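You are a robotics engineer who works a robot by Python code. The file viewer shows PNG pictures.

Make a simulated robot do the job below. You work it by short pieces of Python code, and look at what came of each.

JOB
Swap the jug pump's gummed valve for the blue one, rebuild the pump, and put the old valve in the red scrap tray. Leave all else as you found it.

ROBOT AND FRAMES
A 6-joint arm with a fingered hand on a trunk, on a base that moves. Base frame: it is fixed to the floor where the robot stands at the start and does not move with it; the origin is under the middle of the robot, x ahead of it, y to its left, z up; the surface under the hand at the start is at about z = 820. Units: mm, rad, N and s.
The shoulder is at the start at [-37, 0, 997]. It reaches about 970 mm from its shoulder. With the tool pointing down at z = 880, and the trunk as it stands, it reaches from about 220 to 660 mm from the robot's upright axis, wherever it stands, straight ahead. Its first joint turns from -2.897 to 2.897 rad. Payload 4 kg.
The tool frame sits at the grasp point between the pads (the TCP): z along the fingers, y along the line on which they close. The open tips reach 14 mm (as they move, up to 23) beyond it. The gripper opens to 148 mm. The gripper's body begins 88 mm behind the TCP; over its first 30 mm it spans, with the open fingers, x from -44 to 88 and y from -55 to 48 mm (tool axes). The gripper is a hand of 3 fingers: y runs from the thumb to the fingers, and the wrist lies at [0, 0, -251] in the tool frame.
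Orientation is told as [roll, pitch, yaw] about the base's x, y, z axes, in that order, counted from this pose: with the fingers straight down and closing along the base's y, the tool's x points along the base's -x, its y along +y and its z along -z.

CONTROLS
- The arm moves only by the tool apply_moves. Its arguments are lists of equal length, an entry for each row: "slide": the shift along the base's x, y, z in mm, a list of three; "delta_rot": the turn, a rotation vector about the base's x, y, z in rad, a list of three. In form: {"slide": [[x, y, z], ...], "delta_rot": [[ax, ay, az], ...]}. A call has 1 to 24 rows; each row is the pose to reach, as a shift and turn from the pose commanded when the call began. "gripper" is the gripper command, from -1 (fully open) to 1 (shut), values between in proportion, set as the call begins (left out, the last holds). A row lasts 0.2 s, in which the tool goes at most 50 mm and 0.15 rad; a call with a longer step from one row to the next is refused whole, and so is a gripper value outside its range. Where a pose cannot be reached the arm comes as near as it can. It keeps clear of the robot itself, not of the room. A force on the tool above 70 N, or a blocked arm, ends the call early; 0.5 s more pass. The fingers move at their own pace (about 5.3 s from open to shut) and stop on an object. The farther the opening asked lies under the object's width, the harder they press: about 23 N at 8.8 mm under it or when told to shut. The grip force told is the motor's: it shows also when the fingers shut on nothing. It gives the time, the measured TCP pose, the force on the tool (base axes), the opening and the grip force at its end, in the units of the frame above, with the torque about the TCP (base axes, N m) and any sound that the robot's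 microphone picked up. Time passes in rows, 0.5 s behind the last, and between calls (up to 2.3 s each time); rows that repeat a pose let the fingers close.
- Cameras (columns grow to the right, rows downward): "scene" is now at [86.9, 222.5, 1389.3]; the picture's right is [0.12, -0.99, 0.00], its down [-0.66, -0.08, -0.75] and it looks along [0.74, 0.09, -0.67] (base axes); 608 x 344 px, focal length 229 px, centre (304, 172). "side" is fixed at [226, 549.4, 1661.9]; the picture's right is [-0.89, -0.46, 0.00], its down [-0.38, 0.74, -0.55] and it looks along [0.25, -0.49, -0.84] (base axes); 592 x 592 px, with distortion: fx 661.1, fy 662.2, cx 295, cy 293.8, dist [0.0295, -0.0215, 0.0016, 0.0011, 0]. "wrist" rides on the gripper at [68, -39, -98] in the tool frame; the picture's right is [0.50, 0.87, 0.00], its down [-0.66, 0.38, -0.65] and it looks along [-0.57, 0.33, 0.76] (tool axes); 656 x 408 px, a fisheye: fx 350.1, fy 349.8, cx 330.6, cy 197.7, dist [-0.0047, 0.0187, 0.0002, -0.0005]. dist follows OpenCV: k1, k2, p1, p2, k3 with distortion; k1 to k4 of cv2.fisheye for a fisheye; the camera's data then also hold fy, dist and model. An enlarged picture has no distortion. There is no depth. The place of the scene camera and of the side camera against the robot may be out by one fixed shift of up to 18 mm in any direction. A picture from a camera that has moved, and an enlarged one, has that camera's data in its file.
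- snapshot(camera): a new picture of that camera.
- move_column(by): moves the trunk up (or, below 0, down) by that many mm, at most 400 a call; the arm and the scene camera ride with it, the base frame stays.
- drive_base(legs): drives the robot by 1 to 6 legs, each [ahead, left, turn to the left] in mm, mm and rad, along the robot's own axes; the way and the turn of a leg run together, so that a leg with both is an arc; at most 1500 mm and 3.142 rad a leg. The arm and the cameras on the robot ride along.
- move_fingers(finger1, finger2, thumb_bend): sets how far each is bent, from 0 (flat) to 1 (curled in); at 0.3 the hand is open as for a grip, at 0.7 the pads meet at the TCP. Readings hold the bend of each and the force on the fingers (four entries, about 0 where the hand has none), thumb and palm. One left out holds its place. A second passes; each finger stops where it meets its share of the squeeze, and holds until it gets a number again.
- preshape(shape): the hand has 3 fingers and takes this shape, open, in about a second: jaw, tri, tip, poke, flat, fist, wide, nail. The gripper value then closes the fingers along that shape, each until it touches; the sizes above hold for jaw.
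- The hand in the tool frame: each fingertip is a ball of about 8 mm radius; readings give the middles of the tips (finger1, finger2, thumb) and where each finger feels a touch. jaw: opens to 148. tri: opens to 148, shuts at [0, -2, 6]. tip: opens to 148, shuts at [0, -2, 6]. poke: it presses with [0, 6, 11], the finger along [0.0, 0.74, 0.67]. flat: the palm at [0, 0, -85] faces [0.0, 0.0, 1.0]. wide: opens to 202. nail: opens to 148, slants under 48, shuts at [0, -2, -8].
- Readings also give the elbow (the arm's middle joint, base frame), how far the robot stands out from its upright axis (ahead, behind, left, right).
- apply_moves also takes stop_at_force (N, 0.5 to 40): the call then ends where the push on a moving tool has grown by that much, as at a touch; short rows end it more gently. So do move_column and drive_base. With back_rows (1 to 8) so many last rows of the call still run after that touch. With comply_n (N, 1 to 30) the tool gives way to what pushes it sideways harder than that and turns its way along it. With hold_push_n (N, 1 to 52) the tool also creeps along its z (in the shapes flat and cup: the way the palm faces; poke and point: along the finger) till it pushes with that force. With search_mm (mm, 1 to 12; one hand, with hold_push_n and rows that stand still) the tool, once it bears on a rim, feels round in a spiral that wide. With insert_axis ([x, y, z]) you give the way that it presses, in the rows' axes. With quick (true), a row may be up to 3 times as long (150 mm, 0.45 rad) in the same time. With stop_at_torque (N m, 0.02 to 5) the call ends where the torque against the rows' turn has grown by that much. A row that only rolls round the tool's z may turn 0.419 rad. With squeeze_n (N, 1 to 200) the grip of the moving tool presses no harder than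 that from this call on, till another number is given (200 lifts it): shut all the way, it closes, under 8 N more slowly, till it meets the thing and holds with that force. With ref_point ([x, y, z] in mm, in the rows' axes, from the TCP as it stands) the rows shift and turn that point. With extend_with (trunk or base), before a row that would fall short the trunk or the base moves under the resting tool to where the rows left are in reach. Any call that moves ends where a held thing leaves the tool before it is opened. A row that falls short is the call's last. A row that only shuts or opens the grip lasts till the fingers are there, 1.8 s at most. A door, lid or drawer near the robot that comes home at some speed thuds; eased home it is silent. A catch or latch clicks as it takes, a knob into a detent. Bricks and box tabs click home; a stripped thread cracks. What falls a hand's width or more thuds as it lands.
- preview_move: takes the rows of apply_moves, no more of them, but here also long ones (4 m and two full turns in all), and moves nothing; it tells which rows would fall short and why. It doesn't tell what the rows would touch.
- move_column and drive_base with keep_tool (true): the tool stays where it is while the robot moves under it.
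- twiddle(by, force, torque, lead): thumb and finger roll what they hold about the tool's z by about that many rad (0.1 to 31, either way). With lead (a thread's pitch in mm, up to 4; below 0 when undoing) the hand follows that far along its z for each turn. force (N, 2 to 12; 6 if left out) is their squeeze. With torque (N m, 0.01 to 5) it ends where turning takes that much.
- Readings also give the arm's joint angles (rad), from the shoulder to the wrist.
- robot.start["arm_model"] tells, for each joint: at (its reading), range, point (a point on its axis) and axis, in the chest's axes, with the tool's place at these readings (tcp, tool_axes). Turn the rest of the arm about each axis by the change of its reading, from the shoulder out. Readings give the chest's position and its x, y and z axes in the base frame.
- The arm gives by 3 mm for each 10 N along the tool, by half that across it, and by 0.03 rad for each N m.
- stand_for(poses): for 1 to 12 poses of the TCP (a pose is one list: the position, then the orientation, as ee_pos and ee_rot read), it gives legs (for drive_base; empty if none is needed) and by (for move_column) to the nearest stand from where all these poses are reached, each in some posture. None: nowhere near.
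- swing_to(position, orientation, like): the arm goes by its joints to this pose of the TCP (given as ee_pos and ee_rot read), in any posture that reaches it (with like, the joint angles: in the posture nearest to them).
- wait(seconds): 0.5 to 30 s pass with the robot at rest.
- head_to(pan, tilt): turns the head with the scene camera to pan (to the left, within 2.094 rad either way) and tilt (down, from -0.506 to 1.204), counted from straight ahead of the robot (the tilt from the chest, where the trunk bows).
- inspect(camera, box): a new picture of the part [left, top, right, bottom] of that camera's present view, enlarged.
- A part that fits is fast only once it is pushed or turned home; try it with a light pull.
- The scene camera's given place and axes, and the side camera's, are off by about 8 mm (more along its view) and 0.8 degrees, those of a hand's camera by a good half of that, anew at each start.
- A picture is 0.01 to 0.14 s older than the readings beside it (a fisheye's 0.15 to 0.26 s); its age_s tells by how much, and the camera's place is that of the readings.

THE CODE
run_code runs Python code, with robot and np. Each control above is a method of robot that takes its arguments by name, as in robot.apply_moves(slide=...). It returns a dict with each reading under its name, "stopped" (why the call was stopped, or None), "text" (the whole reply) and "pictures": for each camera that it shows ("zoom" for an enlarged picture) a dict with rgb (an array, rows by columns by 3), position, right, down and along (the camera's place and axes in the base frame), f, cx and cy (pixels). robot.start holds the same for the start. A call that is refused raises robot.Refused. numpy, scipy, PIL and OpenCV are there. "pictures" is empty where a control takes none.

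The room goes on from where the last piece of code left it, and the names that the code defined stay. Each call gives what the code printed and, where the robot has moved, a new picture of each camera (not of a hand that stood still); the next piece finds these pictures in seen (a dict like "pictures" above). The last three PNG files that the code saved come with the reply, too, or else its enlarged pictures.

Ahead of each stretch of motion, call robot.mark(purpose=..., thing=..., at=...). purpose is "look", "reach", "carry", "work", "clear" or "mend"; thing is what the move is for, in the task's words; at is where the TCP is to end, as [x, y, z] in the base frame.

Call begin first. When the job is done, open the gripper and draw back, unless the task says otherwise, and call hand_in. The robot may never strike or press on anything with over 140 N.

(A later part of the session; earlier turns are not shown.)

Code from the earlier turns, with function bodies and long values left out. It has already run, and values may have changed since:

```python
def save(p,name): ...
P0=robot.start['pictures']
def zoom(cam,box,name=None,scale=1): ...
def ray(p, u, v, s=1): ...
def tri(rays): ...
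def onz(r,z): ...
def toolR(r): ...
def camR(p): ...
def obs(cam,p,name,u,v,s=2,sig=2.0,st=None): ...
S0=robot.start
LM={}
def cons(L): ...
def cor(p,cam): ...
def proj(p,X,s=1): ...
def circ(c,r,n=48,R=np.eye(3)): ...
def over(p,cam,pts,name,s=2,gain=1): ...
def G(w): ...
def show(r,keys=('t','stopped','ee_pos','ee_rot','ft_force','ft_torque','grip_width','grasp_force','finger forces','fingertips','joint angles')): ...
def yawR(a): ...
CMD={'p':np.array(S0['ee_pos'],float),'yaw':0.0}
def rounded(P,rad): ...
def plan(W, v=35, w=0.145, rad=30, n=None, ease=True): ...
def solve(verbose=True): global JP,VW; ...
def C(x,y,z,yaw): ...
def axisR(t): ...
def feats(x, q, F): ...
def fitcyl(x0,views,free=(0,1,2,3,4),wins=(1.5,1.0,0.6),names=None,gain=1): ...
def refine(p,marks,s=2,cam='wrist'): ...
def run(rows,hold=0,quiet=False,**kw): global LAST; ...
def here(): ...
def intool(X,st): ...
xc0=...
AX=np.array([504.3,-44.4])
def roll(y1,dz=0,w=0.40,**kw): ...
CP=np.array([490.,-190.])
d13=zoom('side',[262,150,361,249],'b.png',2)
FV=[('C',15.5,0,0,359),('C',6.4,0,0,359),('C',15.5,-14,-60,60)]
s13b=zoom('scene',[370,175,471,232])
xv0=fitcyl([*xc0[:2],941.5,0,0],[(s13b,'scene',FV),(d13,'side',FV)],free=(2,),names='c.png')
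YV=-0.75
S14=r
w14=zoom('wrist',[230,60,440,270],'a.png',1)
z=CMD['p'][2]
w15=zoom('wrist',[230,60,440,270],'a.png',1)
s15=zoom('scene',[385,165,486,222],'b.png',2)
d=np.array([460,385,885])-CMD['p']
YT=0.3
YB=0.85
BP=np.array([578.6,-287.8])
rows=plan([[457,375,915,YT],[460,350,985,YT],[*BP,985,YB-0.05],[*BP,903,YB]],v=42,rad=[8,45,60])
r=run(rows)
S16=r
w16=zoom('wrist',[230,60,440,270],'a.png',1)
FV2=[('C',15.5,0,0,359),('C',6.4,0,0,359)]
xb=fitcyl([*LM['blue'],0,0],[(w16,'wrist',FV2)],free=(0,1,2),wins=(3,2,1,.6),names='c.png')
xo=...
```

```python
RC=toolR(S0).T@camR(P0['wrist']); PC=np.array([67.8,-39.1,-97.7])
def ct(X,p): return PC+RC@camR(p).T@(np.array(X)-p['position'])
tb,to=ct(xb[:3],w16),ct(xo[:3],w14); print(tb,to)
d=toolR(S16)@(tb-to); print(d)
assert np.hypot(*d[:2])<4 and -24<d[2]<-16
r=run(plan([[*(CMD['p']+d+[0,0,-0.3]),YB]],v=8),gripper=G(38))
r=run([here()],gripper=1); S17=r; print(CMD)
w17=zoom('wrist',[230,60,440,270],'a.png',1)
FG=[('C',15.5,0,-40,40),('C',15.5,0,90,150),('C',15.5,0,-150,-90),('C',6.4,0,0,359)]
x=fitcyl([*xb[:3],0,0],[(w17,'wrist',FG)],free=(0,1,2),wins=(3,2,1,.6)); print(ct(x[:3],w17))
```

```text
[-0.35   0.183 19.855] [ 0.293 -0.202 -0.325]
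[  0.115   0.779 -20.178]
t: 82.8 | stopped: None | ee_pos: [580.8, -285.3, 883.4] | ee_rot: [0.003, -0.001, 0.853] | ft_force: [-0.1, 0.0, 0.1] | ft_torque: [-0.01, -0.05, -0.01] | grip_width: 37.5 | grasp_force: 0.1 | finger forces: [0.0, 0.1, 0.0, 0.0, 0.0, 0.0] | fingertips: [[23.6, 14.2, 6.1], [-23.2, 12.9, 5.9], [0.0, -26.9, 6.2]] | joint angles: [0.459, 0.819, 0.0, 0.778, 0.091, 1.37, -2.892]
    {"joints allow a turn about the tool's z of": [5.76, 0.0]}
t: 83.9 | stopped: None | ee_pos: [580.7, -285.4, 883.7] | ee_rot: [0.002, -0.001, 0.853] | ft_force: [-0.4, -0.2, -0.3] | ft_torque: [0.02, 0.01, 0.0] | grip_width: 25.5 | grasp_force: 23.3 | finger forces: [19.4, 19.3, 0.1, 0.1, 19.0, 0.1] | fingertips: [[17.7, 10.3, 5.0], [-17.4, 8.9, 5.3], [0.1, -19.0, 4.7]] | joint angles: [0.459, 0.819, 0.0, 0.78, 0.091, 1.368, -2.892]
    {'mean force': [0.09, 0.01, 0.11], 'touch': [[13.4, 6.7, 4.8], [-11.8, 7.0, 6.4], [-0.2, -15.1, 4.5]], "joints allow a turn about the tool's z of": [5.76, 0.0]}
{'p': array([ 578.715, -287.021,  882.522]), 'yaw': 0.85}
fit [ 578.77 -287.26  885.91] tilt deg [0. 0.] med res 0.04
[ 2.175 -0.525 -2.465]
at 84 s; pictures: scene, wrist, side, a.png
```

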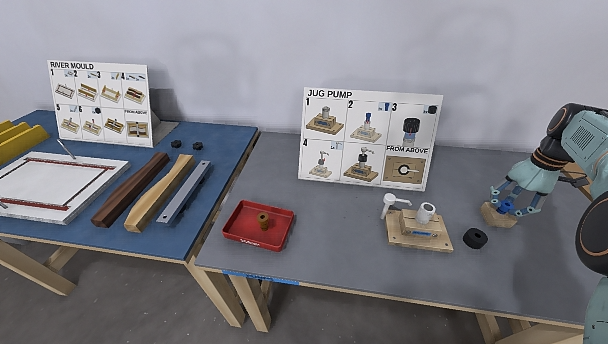

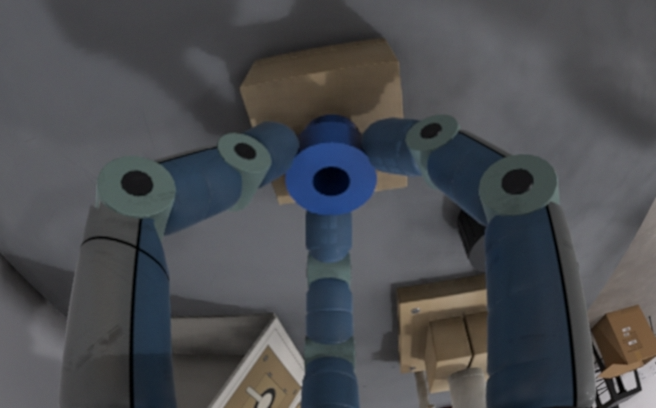

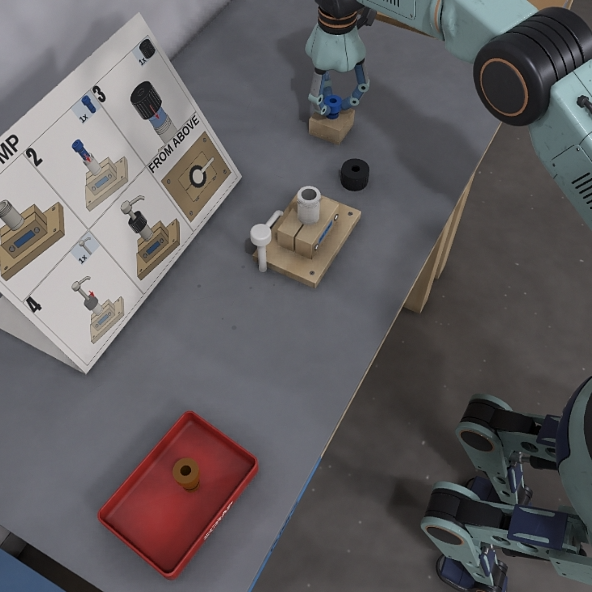

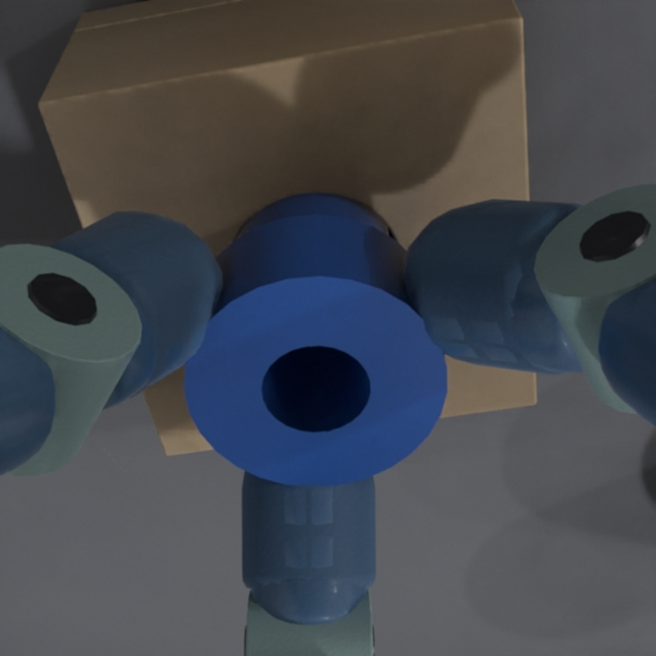

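```python
robot.mark(purpose='carry',thing='blue valve',at=[504.3,-44.4,940])
p=CMD['p'].copy()
rows=[[*p[:2],p[2]+d,YB] for d in (3,9,17,27,40)]; CMD['p']=np.array(rows[-1][:3])
YI=1.02
rows+=plan([[*p[:2],1005,YB],[505.2,-43.8,1005,YI],[505.2,-43.8,986,YI]],v=30,rad=[65,18])[1:].tolist(); CMD['p']=p
print(np.array(rows).round(1))
r=run(rows,hold=1); S18=r
w18=zoom('wrist',[230,30,440,240],'a.png',2); s18=zoom('scene',[385,165,486,222],'b.png',2); d18=zoom('side',[262,135,361,234])
```

```text
[[ 578.7 -287.   885.5    0.8]
 [ 578.7 -287.   891.5    0.8]
 [ 578.7 -287.   899.5    0.8]
 [ 578.7 -287.   909.5    0.8]
 [ 578.7 -287.   922.5    0.8]
 [ 578.2 -285.4  958.8    0.9]
 [ 575.1 -275.2  984.3    0.9]
 [ 568.6 -253.7 1000.3    0.9]
 [ 560.7 -227.4 1004.9    0.9]
 [ 552.6 -200.7 1005.     0.9]
 [ 544.5 -173.9 1005.     0.9]
 [ 536.4 -147.2 1005.     0.9]
 [ 528.4 -120.4 1005.     1. ]
 [ 520.3  -93.7 1005.     1. ]
 [ 512.2  -66.9 1005.     1. ]
 [ 506.   -46.3  998.1    1. ]
 [ 505.2  -43.8  986.     1. ]]
t: 87.9 | stopped: None | ee_pos: [505.7, -42.5, 986.1] | ee_rot: [-0.001, 0.001, 1.017] | ft_force: [-0.4, 0.0, -0.5] | ft_torque: [-0.02, 0.04, -0.03] | grip_width: 25.9 | grasp_force: 22.8 | finger forces: [19.9, 21.2, 0.0, 0.1, 20.0, 0.0] | fingertips: [[18.2, 10.6, 4.1], [-17.4, 8.9, 5.3], [0.1, -19.0, 4.7]] | joint angles: [0.089, 0.279, 0.0, 1.421, 0.017, 1.246, -2.681]
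    {'touch': [[14.1, 7.8, 4.6], [-12.8, 7.3, 5.2], [-0.7, -15.0, 5.1]], "joints allow a turn about the tool's z of": [5.585, -0.175]}
at 88 s; pictures: scene, wrist, side, a.png, b.png
```

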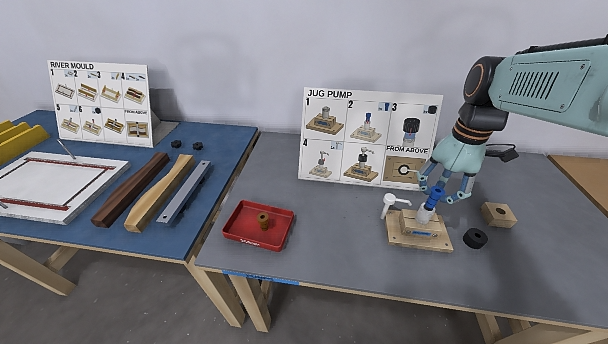

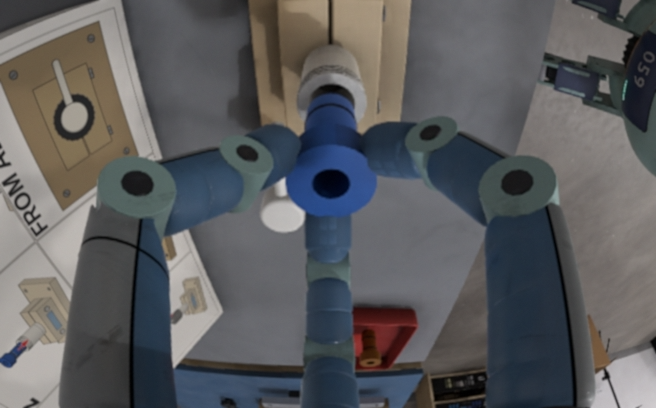

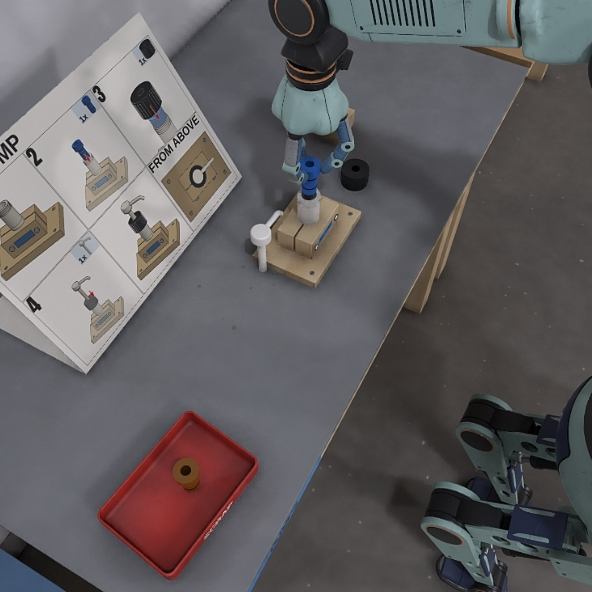

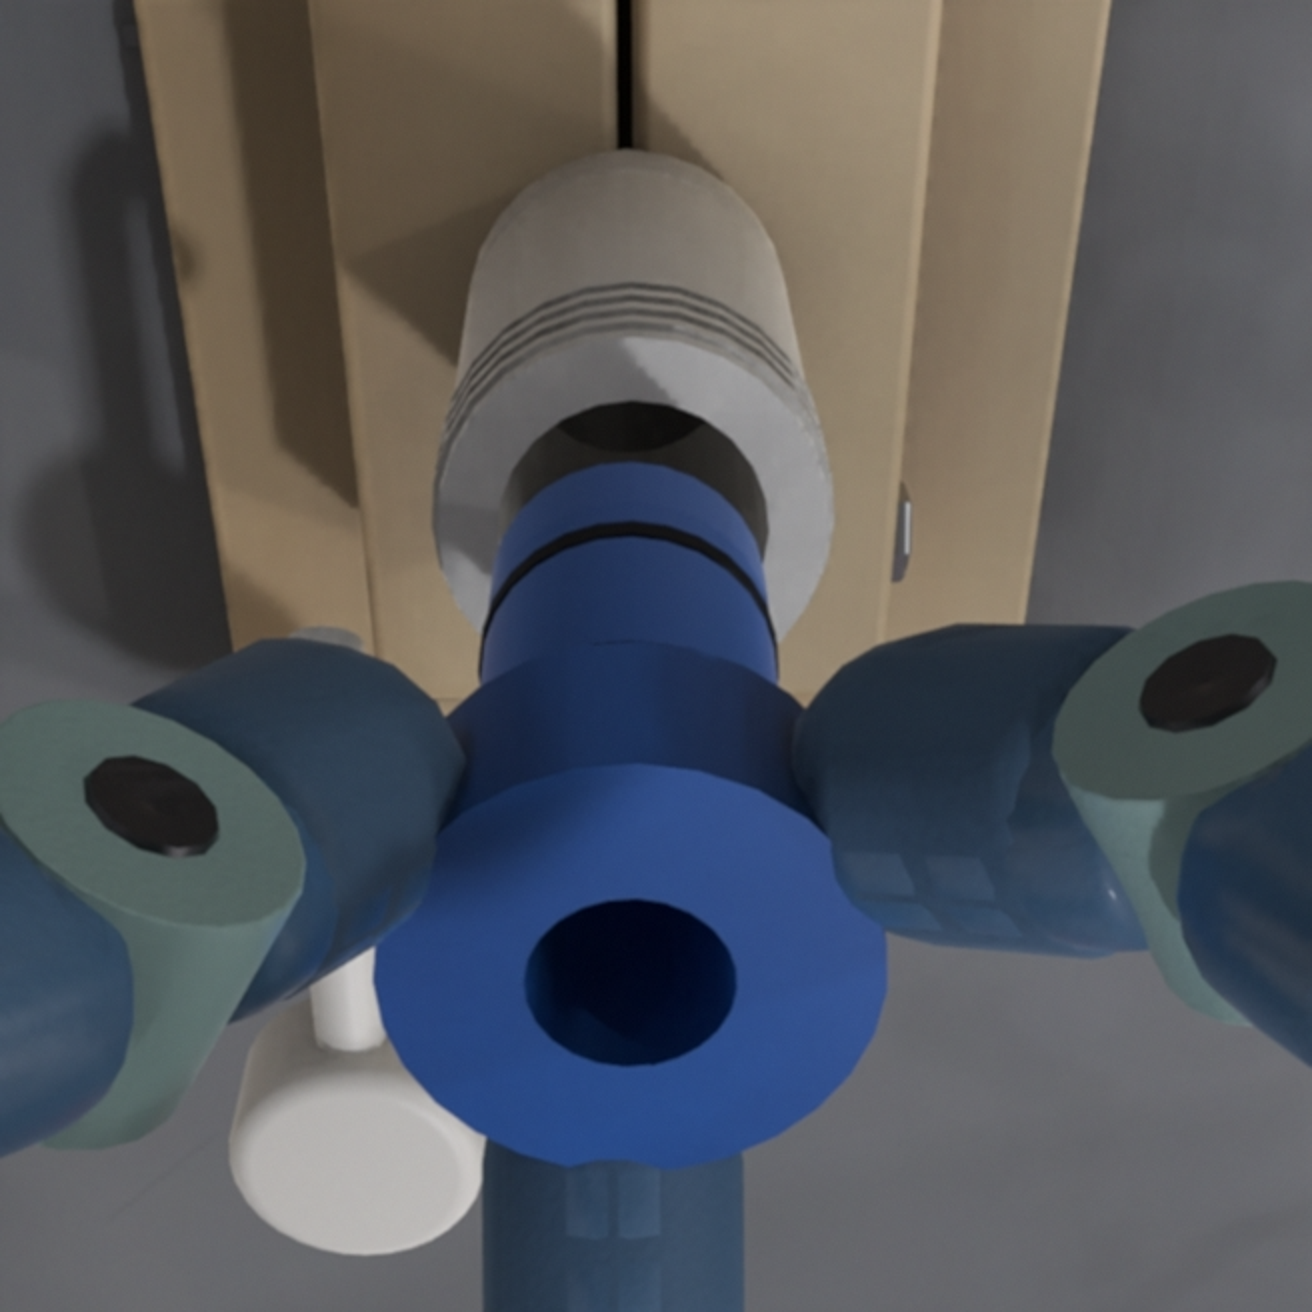

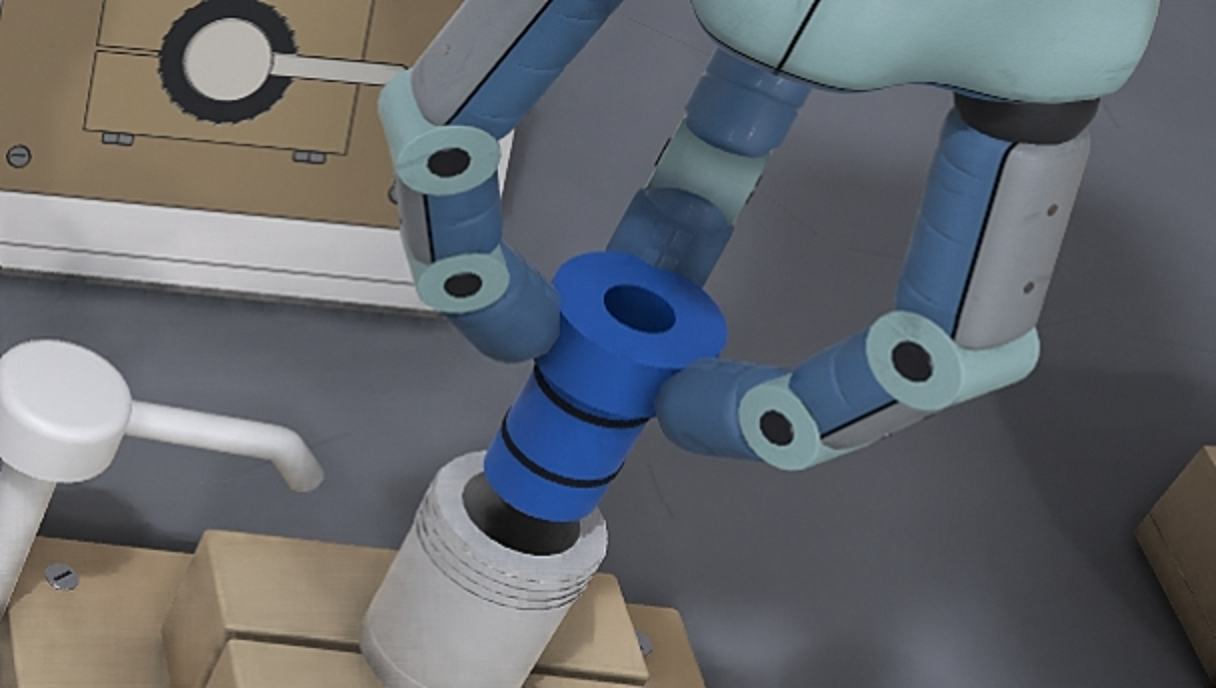

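```python
NK=np.array([*xc0[:2],926.85])
def shiftcam(p,Xtrue,F,names=None,gain=1):
    # correct the wrist camera across its view so that a known circle falls right
    x=fitcyl([*Xtrue,0,0],[(p,'wrist',F)],free=(0,1),wins=(2.5,1.5,.7),names=names,gain=gain)
    q=cor(p,'wrist'); d=Xtrue-x[:3]; v=Xtrue-q['position']; v/=np.linalg.norm(v); q['position']=q['position']+d-v*(d@v); return q
for rb in (11.2,11.4,11.6):
    fitcyl([*NK,0,0],[(s15,'scene',[('C',rb,0,-130,100)])],free=(0,1))
q18=shiftcam(w18,NK,[('C',11.4,0,-80,80)],names='a.png')
xb2=fitcyl([505.5,-43,934,0,0],[(s18,'scene',[('C',6.4,54,0,359),('C',15.5,54,0,359),('C',11,0,-80,80),('L',11,2,30)]),(d18,'side',[('C',6.4,54,0,359),('C',15.5,54,0,359),('C',11,0,-80,80),('L',11,2,20)]),(q18,None,[('C',6.4,54,0,359),('C',11,0,-70,70),('L',11,2,15)])],wins=(2.5,1.5,.7),names='b.png')
print(xb2[:3]-NK)
```

```text
fit [504.71 -42.68 926.85] tilt deg [0. 0.] med res 0.07
fit [504.87 -42.85 926.85] tilt deg [0. 0.] med res 0.01
fit [505.02 -43.02 926.85] tilt deg [0. 0.] med res 0.09
fit [503.99 -45.34 926.85] tilt deg [0. 0.] med res 0.03
fit [505.46 -43.55 934.32] tilt deg [ 0.15 -0.02] med res 0.06
[ 0.285 -0.574  7.468]
at 88 s; pictures: a.png, b.png
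```

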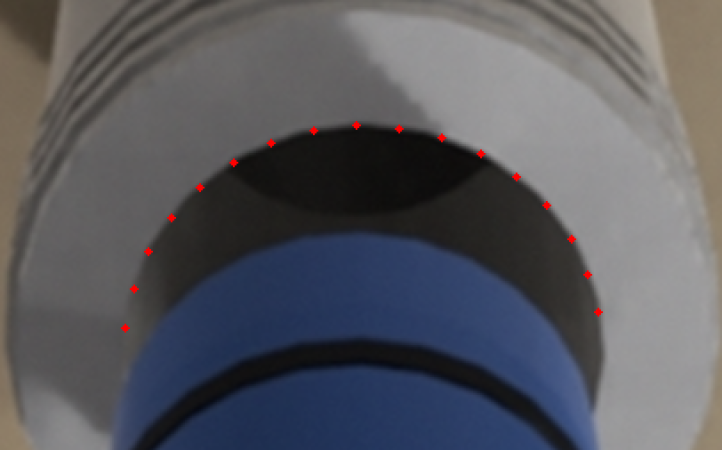

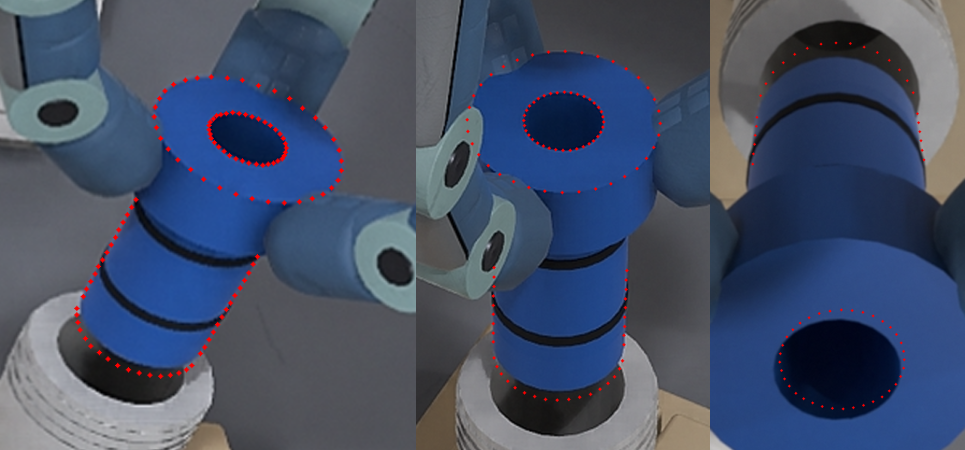

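```python
print('top',tri([ray(cor(s18,'scene'),639.5,309,2),ray(q18,631,981,2)]))
xt=fitcyl([506,-43.3,988.6,0,0],[(s18,'scene',[('C',6.4,0,0,359)]),(d18,'side',[('C',6.4,0,0,359)]),(q18,None,[('C',6.4,0,0,359)])],free=(0,1,2),wins=(2.5,1.5,.7),names='a.png')
for rr in (10.7,11):
    xe=fitcyl([505.5,-43,936,0,0],[(s18,'scene',[('C',rr,0,-80,80),('L',rr,1,7)]),(d18,'side',[('C',rr,0,-80,80),('L',rr,1,7)]),(q18,None,[('C',rr,0,-70,70),('L',rr,1,7)])],free=(0,1,2),wins=(1.5,1,.7),names='b.png')
xn=fitcyl([*NK,0,0],[(s15,'scene',[('C',11.4,0,-130,100)]),(d18,'side',[('C',11.4,0,-80,80)]),(q18,None,[('C',11.4,0,-80,80)])],free=(0,1,2),wins=(1.5,1,.7),names='c.png')
print(xe[:3]-xn[:3],xt[:3]-xn[:3])
```

```text
top (array([505.673, -43.314, 988.68 ]), [0.5, 0.5])
fit [505.48 -43.34 988.56] tilt deg [0. 0.] med res 0.08
fit [505.36 -43.2  936.53] tilt deg [0. 0.] med res 0.14
fit [505.28 -43.22 936.96] tilt deg [0. 0.] med res 0.09
fit [505.14 -42.97 926.54] tilt deg [0. 0.] med res 0.03
[ 0.131 -0.252 10.42 ] [ 0.334 -0.374 62.023]
at 88 s; pictures: a.png, b.png, c.png
```

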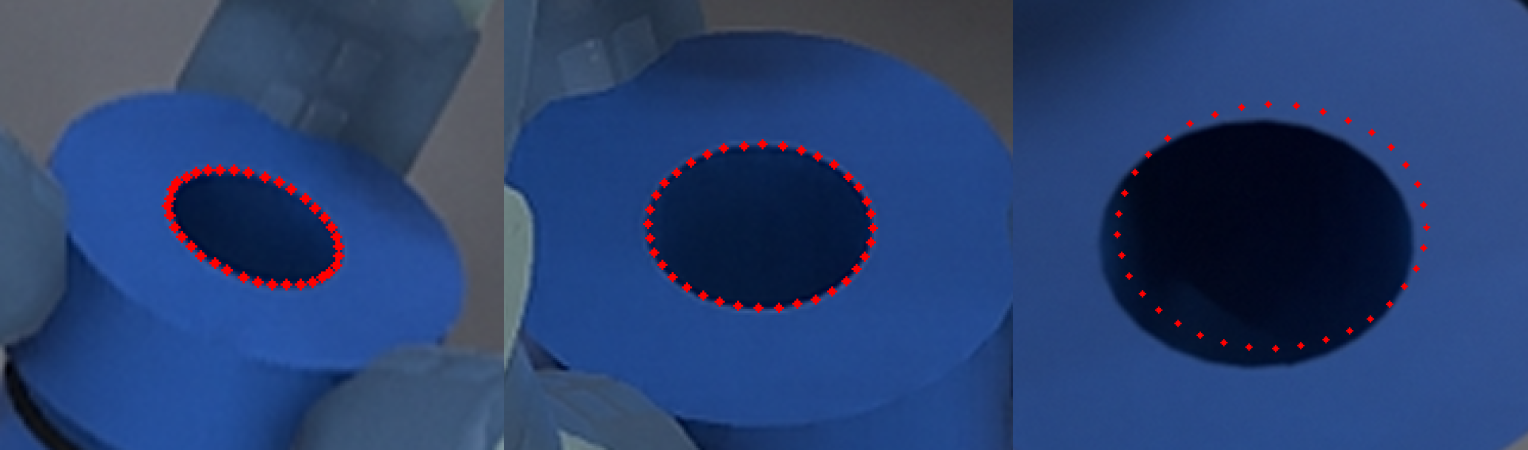

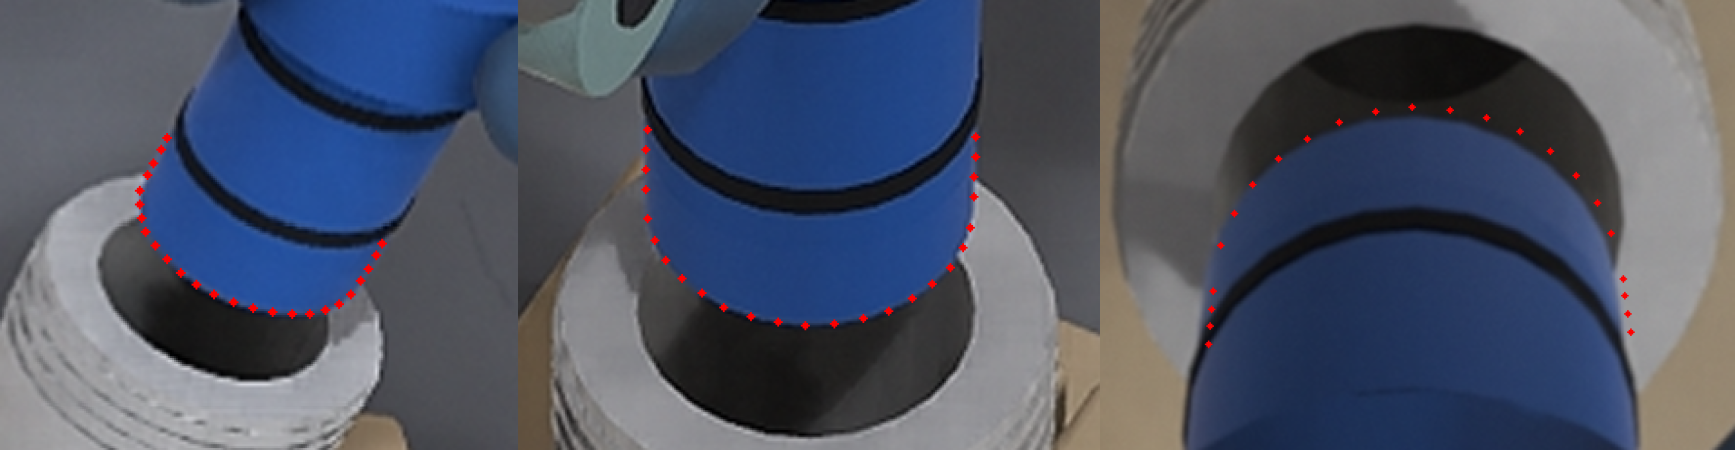

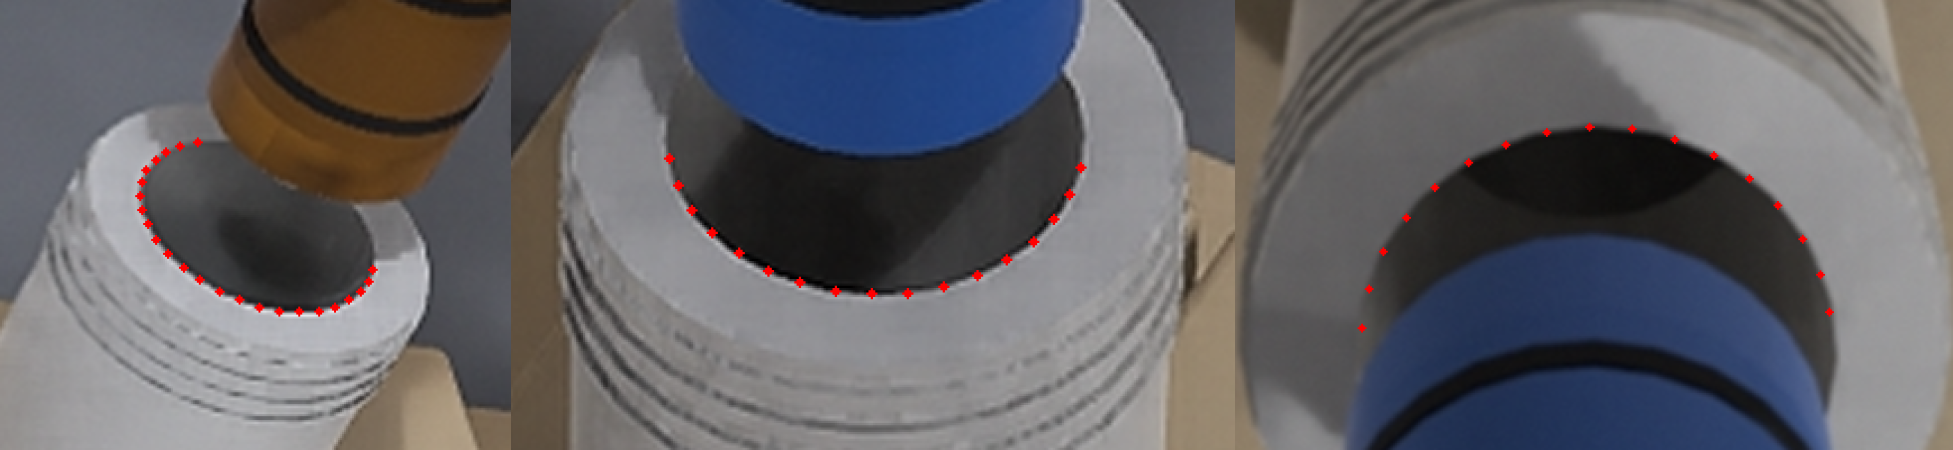

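```python
XI=CMD['p'][:2]+[-0.35,0.05]
rows=[[*XI,z,YI] for z in (982,978.5,976.5,975,973.5,971.5,968,963,958,953,949,945,942,940,938.5)]
r=run(rows,stop_at_force=4); print(CMD)
def meas_valve(ztop,name=None):
    s=zoom('scene',[385,165,486,222],name,2); d=zoom('side',[262,135,361,234])
    return fitcyl([*NK[:2],ztop,0,0],[(s,'scene',[('C',6.4,0,0,359),('C',15.5,0,0,359)]),(d,'side',[('C',6.4,0,0,359),('C',15.5,0,0,359)])],free=(0,1,2),wins=(2.5,1.5,.7))
x=meas_valve(r['ee_pos'][2]+2.4,'a.png')
```

```text
t: 91.2 | stopped: None | ee_pos: [504.2, -43.3, 939.3] | ee_rot: [-0.001, 0.001, 1.017] | ft_force: [0.7, 0.3, -0.4] | ft_torque: [-0.01, 0.0, 0.05] | grip_width: 26.2 | grasp_force: 23.3 | finger forces: [21.4, 21.8, 0.1, 0.1, 21.0, 0.0] | fingertips: [[18.2, 10.6, 4.1], [-17.1, 10.2, 5.2], [0.1, -19.0, 4.7]] | joint angles: [0.087, 0.314, 0.0, 1.504, 0.017, 1.126, -2.681]
    {'touch': [[14.6, 7.9, 4.7], [-11.7, 7.9, 4.4], [-0.2, -14.0, 5.5]], "joints allow a turn about the tool's z of": [5.585, -0.175]}
{'p': array([504.85, -43.75, 938.5 ]), 'yaw': 1.02}
fit [504.77 -43.41 940.88] tilt deg [0. 0.] med res 0.03
at 91 s; pictures: scene, wrist, side, a.png
```

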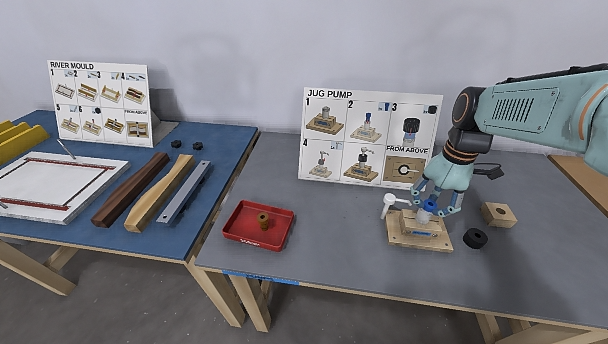

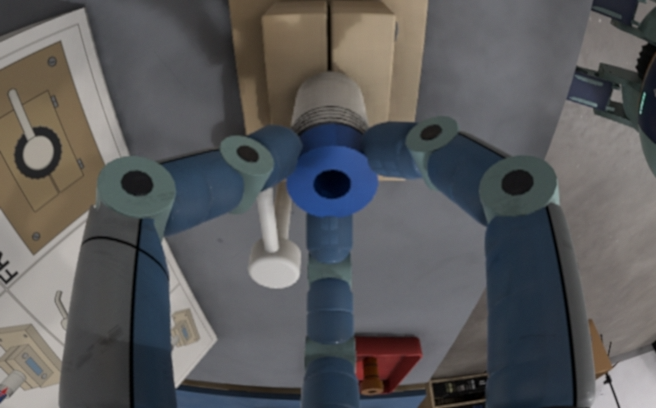

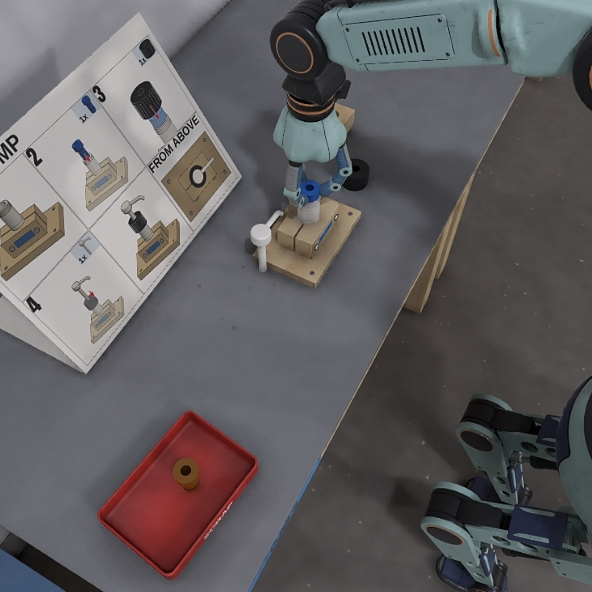

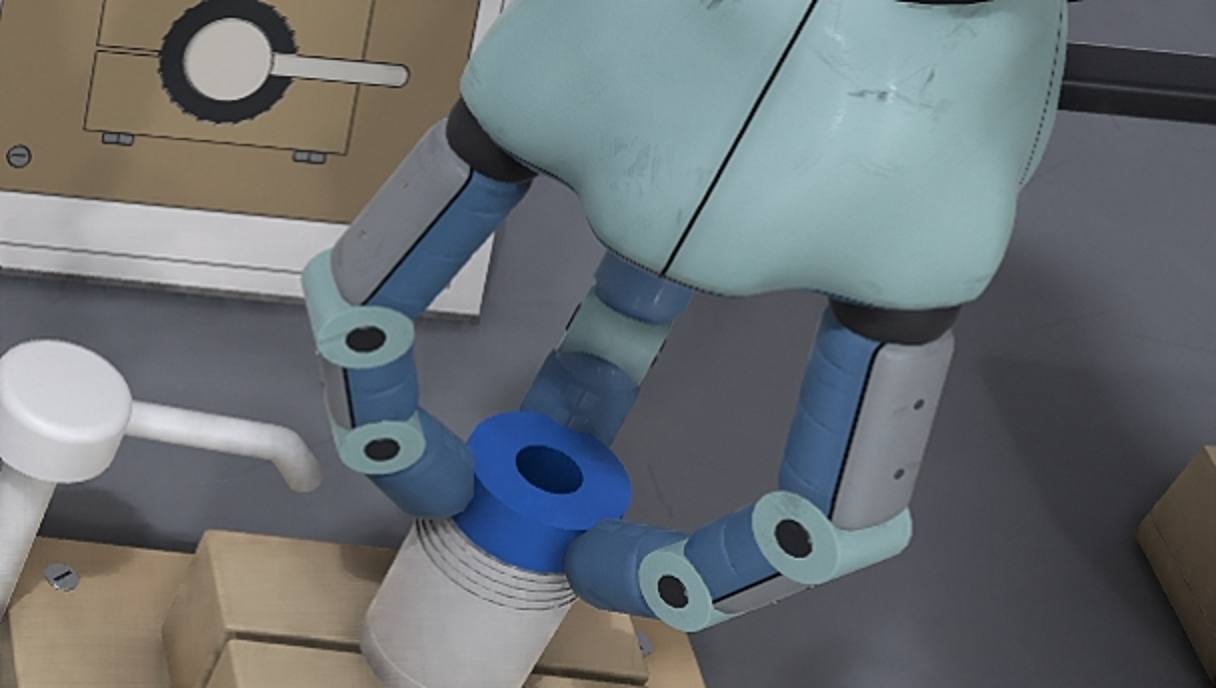

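```python
robot.mark(purpose='work',thing='blue valve',at=[504.8,-43.7,938])
r=run([[*XI,z,YI] for z in (937.5,936.5,935.5,934.5,933.5,932.5,931.5)],stop_at_force=14); print(CMD)
x=meas_valve(940.5,'a.png')
s=zoom('scene',[370,175,471,232]); d=zoom('side',[262,150,361,249],'b.png',2)
x=fitcyl([*xc0[:2],941,0,0],[(s,'scene',FV2),(d,'side',FV2)],free=(2,))
x=fitcyl([*xc0[:2],941,0,0],[(s13b,'scene',FV2),(d13,'side',FV2)],free=(0,1,2))
```

```text
t: 92.8 | stopped: None | ee_pos: [506.4, -42.7, 937.2] | ee_rot: [-0.003, -0.001, 1.017] | ft_force: [0.3, 0.4, 11.6] | ft_torque: [-0.03, 0.04, 0.02] | grip_width: 26.4 | grasp_force: 23.0 | finger forces: [23.2, 23.3, 0.1, 0.1, 22.9, 0.0] | fingertips: [[18.2, 10.6, 4.1], [-15.5, 9.8, 4.8], [0.1, -19.0, 4.7]] | joint angles: [0.086, 0.316, 0.0, 1.506, 0.017, 1.121, -2.679]
    {'touch': [[13.8, 8.0, 4.8], [-11.6, 8.7, 5.5], [-0.1, -14.4, 5.1]], "joints allow a turn about the tool's z of": [5.585, -0.175]}
{'p': array([504.85, -43.75, 931.5 ]), 'yaw': 1.02}
fit [504.77 -42.67 940.56] tilt deg [0. 0.] med res 0.03
fit [505.18 -42.97 940.12] tilt deg [0. 0.] med res 0.07
fit [505.65 -43.36 940.29] tilt deg [0. 0.] med res 0.01
at 93 s; pictures: scene, wrist, side, a.png, b.png
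```

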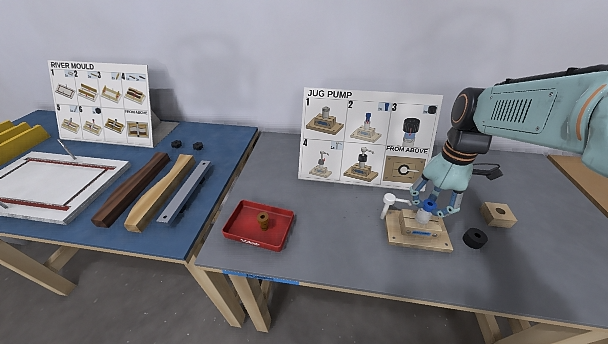

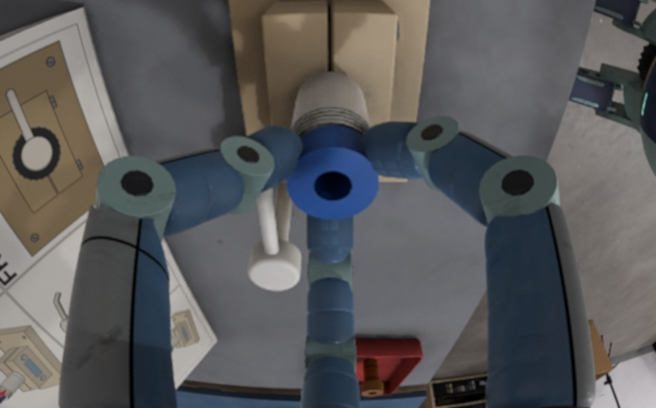

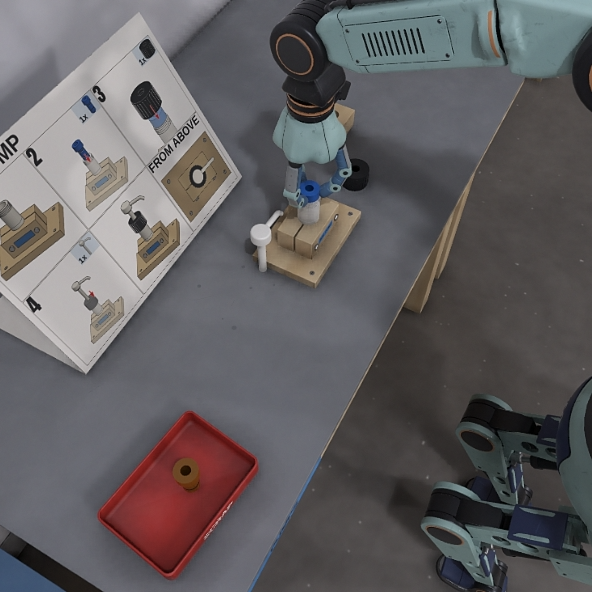

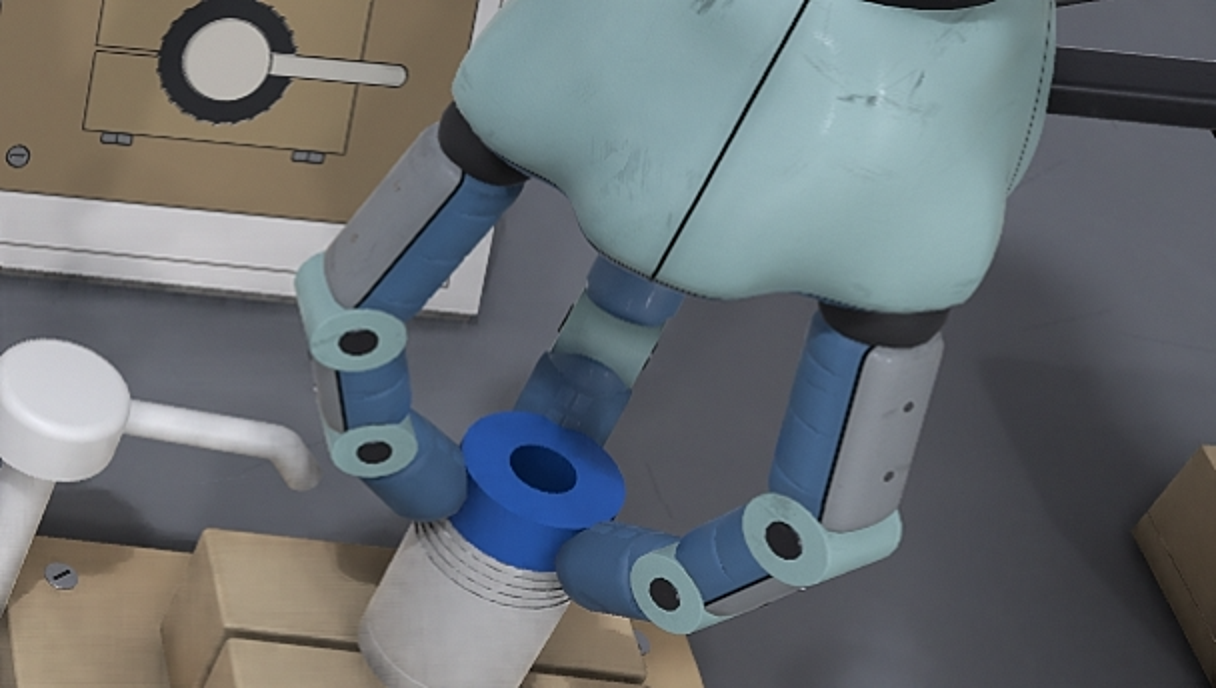

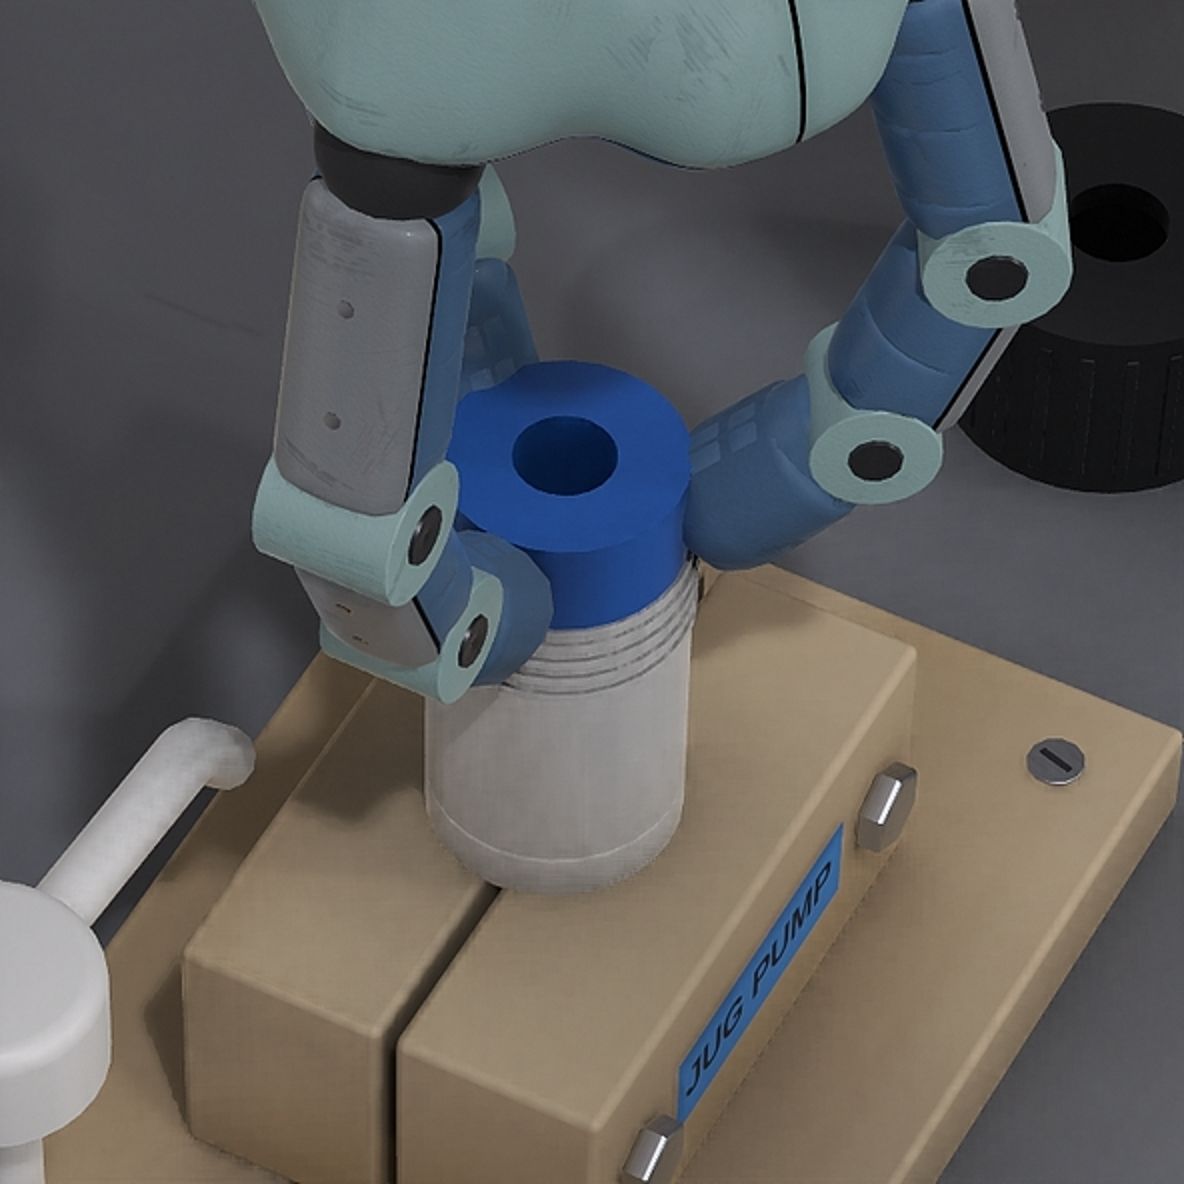

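```python
robot.mark(purpose='clear',thing='blue valve',at=[504.8,-43.7,975])
r=run([[*XI,935.5,YI],[*XI,938,YI],[*XI,938,YI]],gripper=G(58),quiet=True)
robot.mark(purpose='reach',thing='pump collar',at=[490,-190,843.5])
YC=0.95
rows=plan([[*XI,985,YI],[*CP,985,YC],[*CP,875,YC]],v=28,rad=[25,65]).tolist()[:-1]
rows+=[[*CP,z,YC] for z in (870,857,848,843.5)]
print(np.array(rows).round(1))
r=run(rows)
r=run([here()],gripper=1); S19=r
w19=zoom('wrist',[200,40,460,280],'a.png',1)
s=zoom('scene',[370,175,471,232],'b.png',1); d=zoom('side',[262,150,361,249])
x=fitcyl([*xc0[:2],941,0,0],[(s,'scene',FV),(d,'side',FV)],free=(2,))
x=fitcyl([*xc0[:2],941,0,0],[(s,'scene',FV2),(d,'side',FV2)],free=(0,1,2))
```

```text
{"joints allow a turn about the tool's z of": [5.585, -0.175]}
[[ 504.8  -43.8  949.5    1. ]
 [ 504.7  -45.3  970.9    1. ]
 [ 502.7  -64.7  984.8    1. ]
 [ 500.2  -90.   985.     1. ]
 [ 497.6 -115.4  985.     1. ]
 [ 495.  -140.6  983.9    1. ]
 [ 492.6 -164.5  975.9    1. ]
 [ 490.8 -181.9  957.8    1. ]
 [ 490.1 -189.1  933.5    1. ]
 [ 490.  -190.   908.1    1. ]
 [ 490.  -190.   886.5    1. ]
 [ 490.  -190.   870.     1. ]
 [ 490.  -190.   857.     1. ]
 [ 490.  -190.   848.     1. ]
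 [ 490.  -190.   843.5    1. ]]
t: 97.2 | stopped: None | ee_pos: [489.5, -188.9, 844.8] | ee_rot: [-0.003, 0.001, 0.949] | ft_force: [-0.3, -0.6, -0.9] | ft_torque: [-0.01, -0.01, 0.03] | grip_width: 58.8 | grasp_force: 0.0 | finger forces: [0.1, 0.1, 0.1, 0.0, 0.0, 0.0] | fingertips: [[31.5, 19.2, 6.3], [-32.1, 19.4, 6.1], [-0.2, -37.4, 6.1]] | joint angles: [0.363, 0.475, 0.0, 1.545, 0.087, 0.937, -2.927]
    {"joints allow a turn about the tool's z of": [5.934, 0.0]}
t: 98.7 | stopped: None | ee_pos: [489.4, -188.9, 845.0] | ee_rot: [-0.003, 0.001, 0.949] | ft_force: [-0.4, 0.6, -1.0] | ft_torque: [0.02, 0.0, 0.02] | grip_width: 41.8 | grasp_force: 23.1 | finger forces: [20.4, 19.4, 0.0, 0.0, 21.1, 0.0] | fingertips: [[24.5, 14.7, 5.0], [-23.2, 14.6, 4.9], [-0.1, -24.8, 5.0]] | joint angles: [0.363, 0.473, 0.0, 1.546, 0.087, 0.937, -2.927]
    {'mean force': [0.08, 0.03, 0.21], 'touch': [[21.6, 11.4, 5.5], [-19.4, 12.7, 4.7], [-0.9, -21.2, 4.8]], "joints allow a turn about the tool's z of": [5.934, 0.0]}
fit [505.18 -42.97 940.11] tilt deg [0. 0.] med res 0.1
fit [504.83 -42.8  940.48] tilt deg [0. 0.] med res 0.01
at 99 s; pictures: scene, wrist, side, a.png, b.png
```

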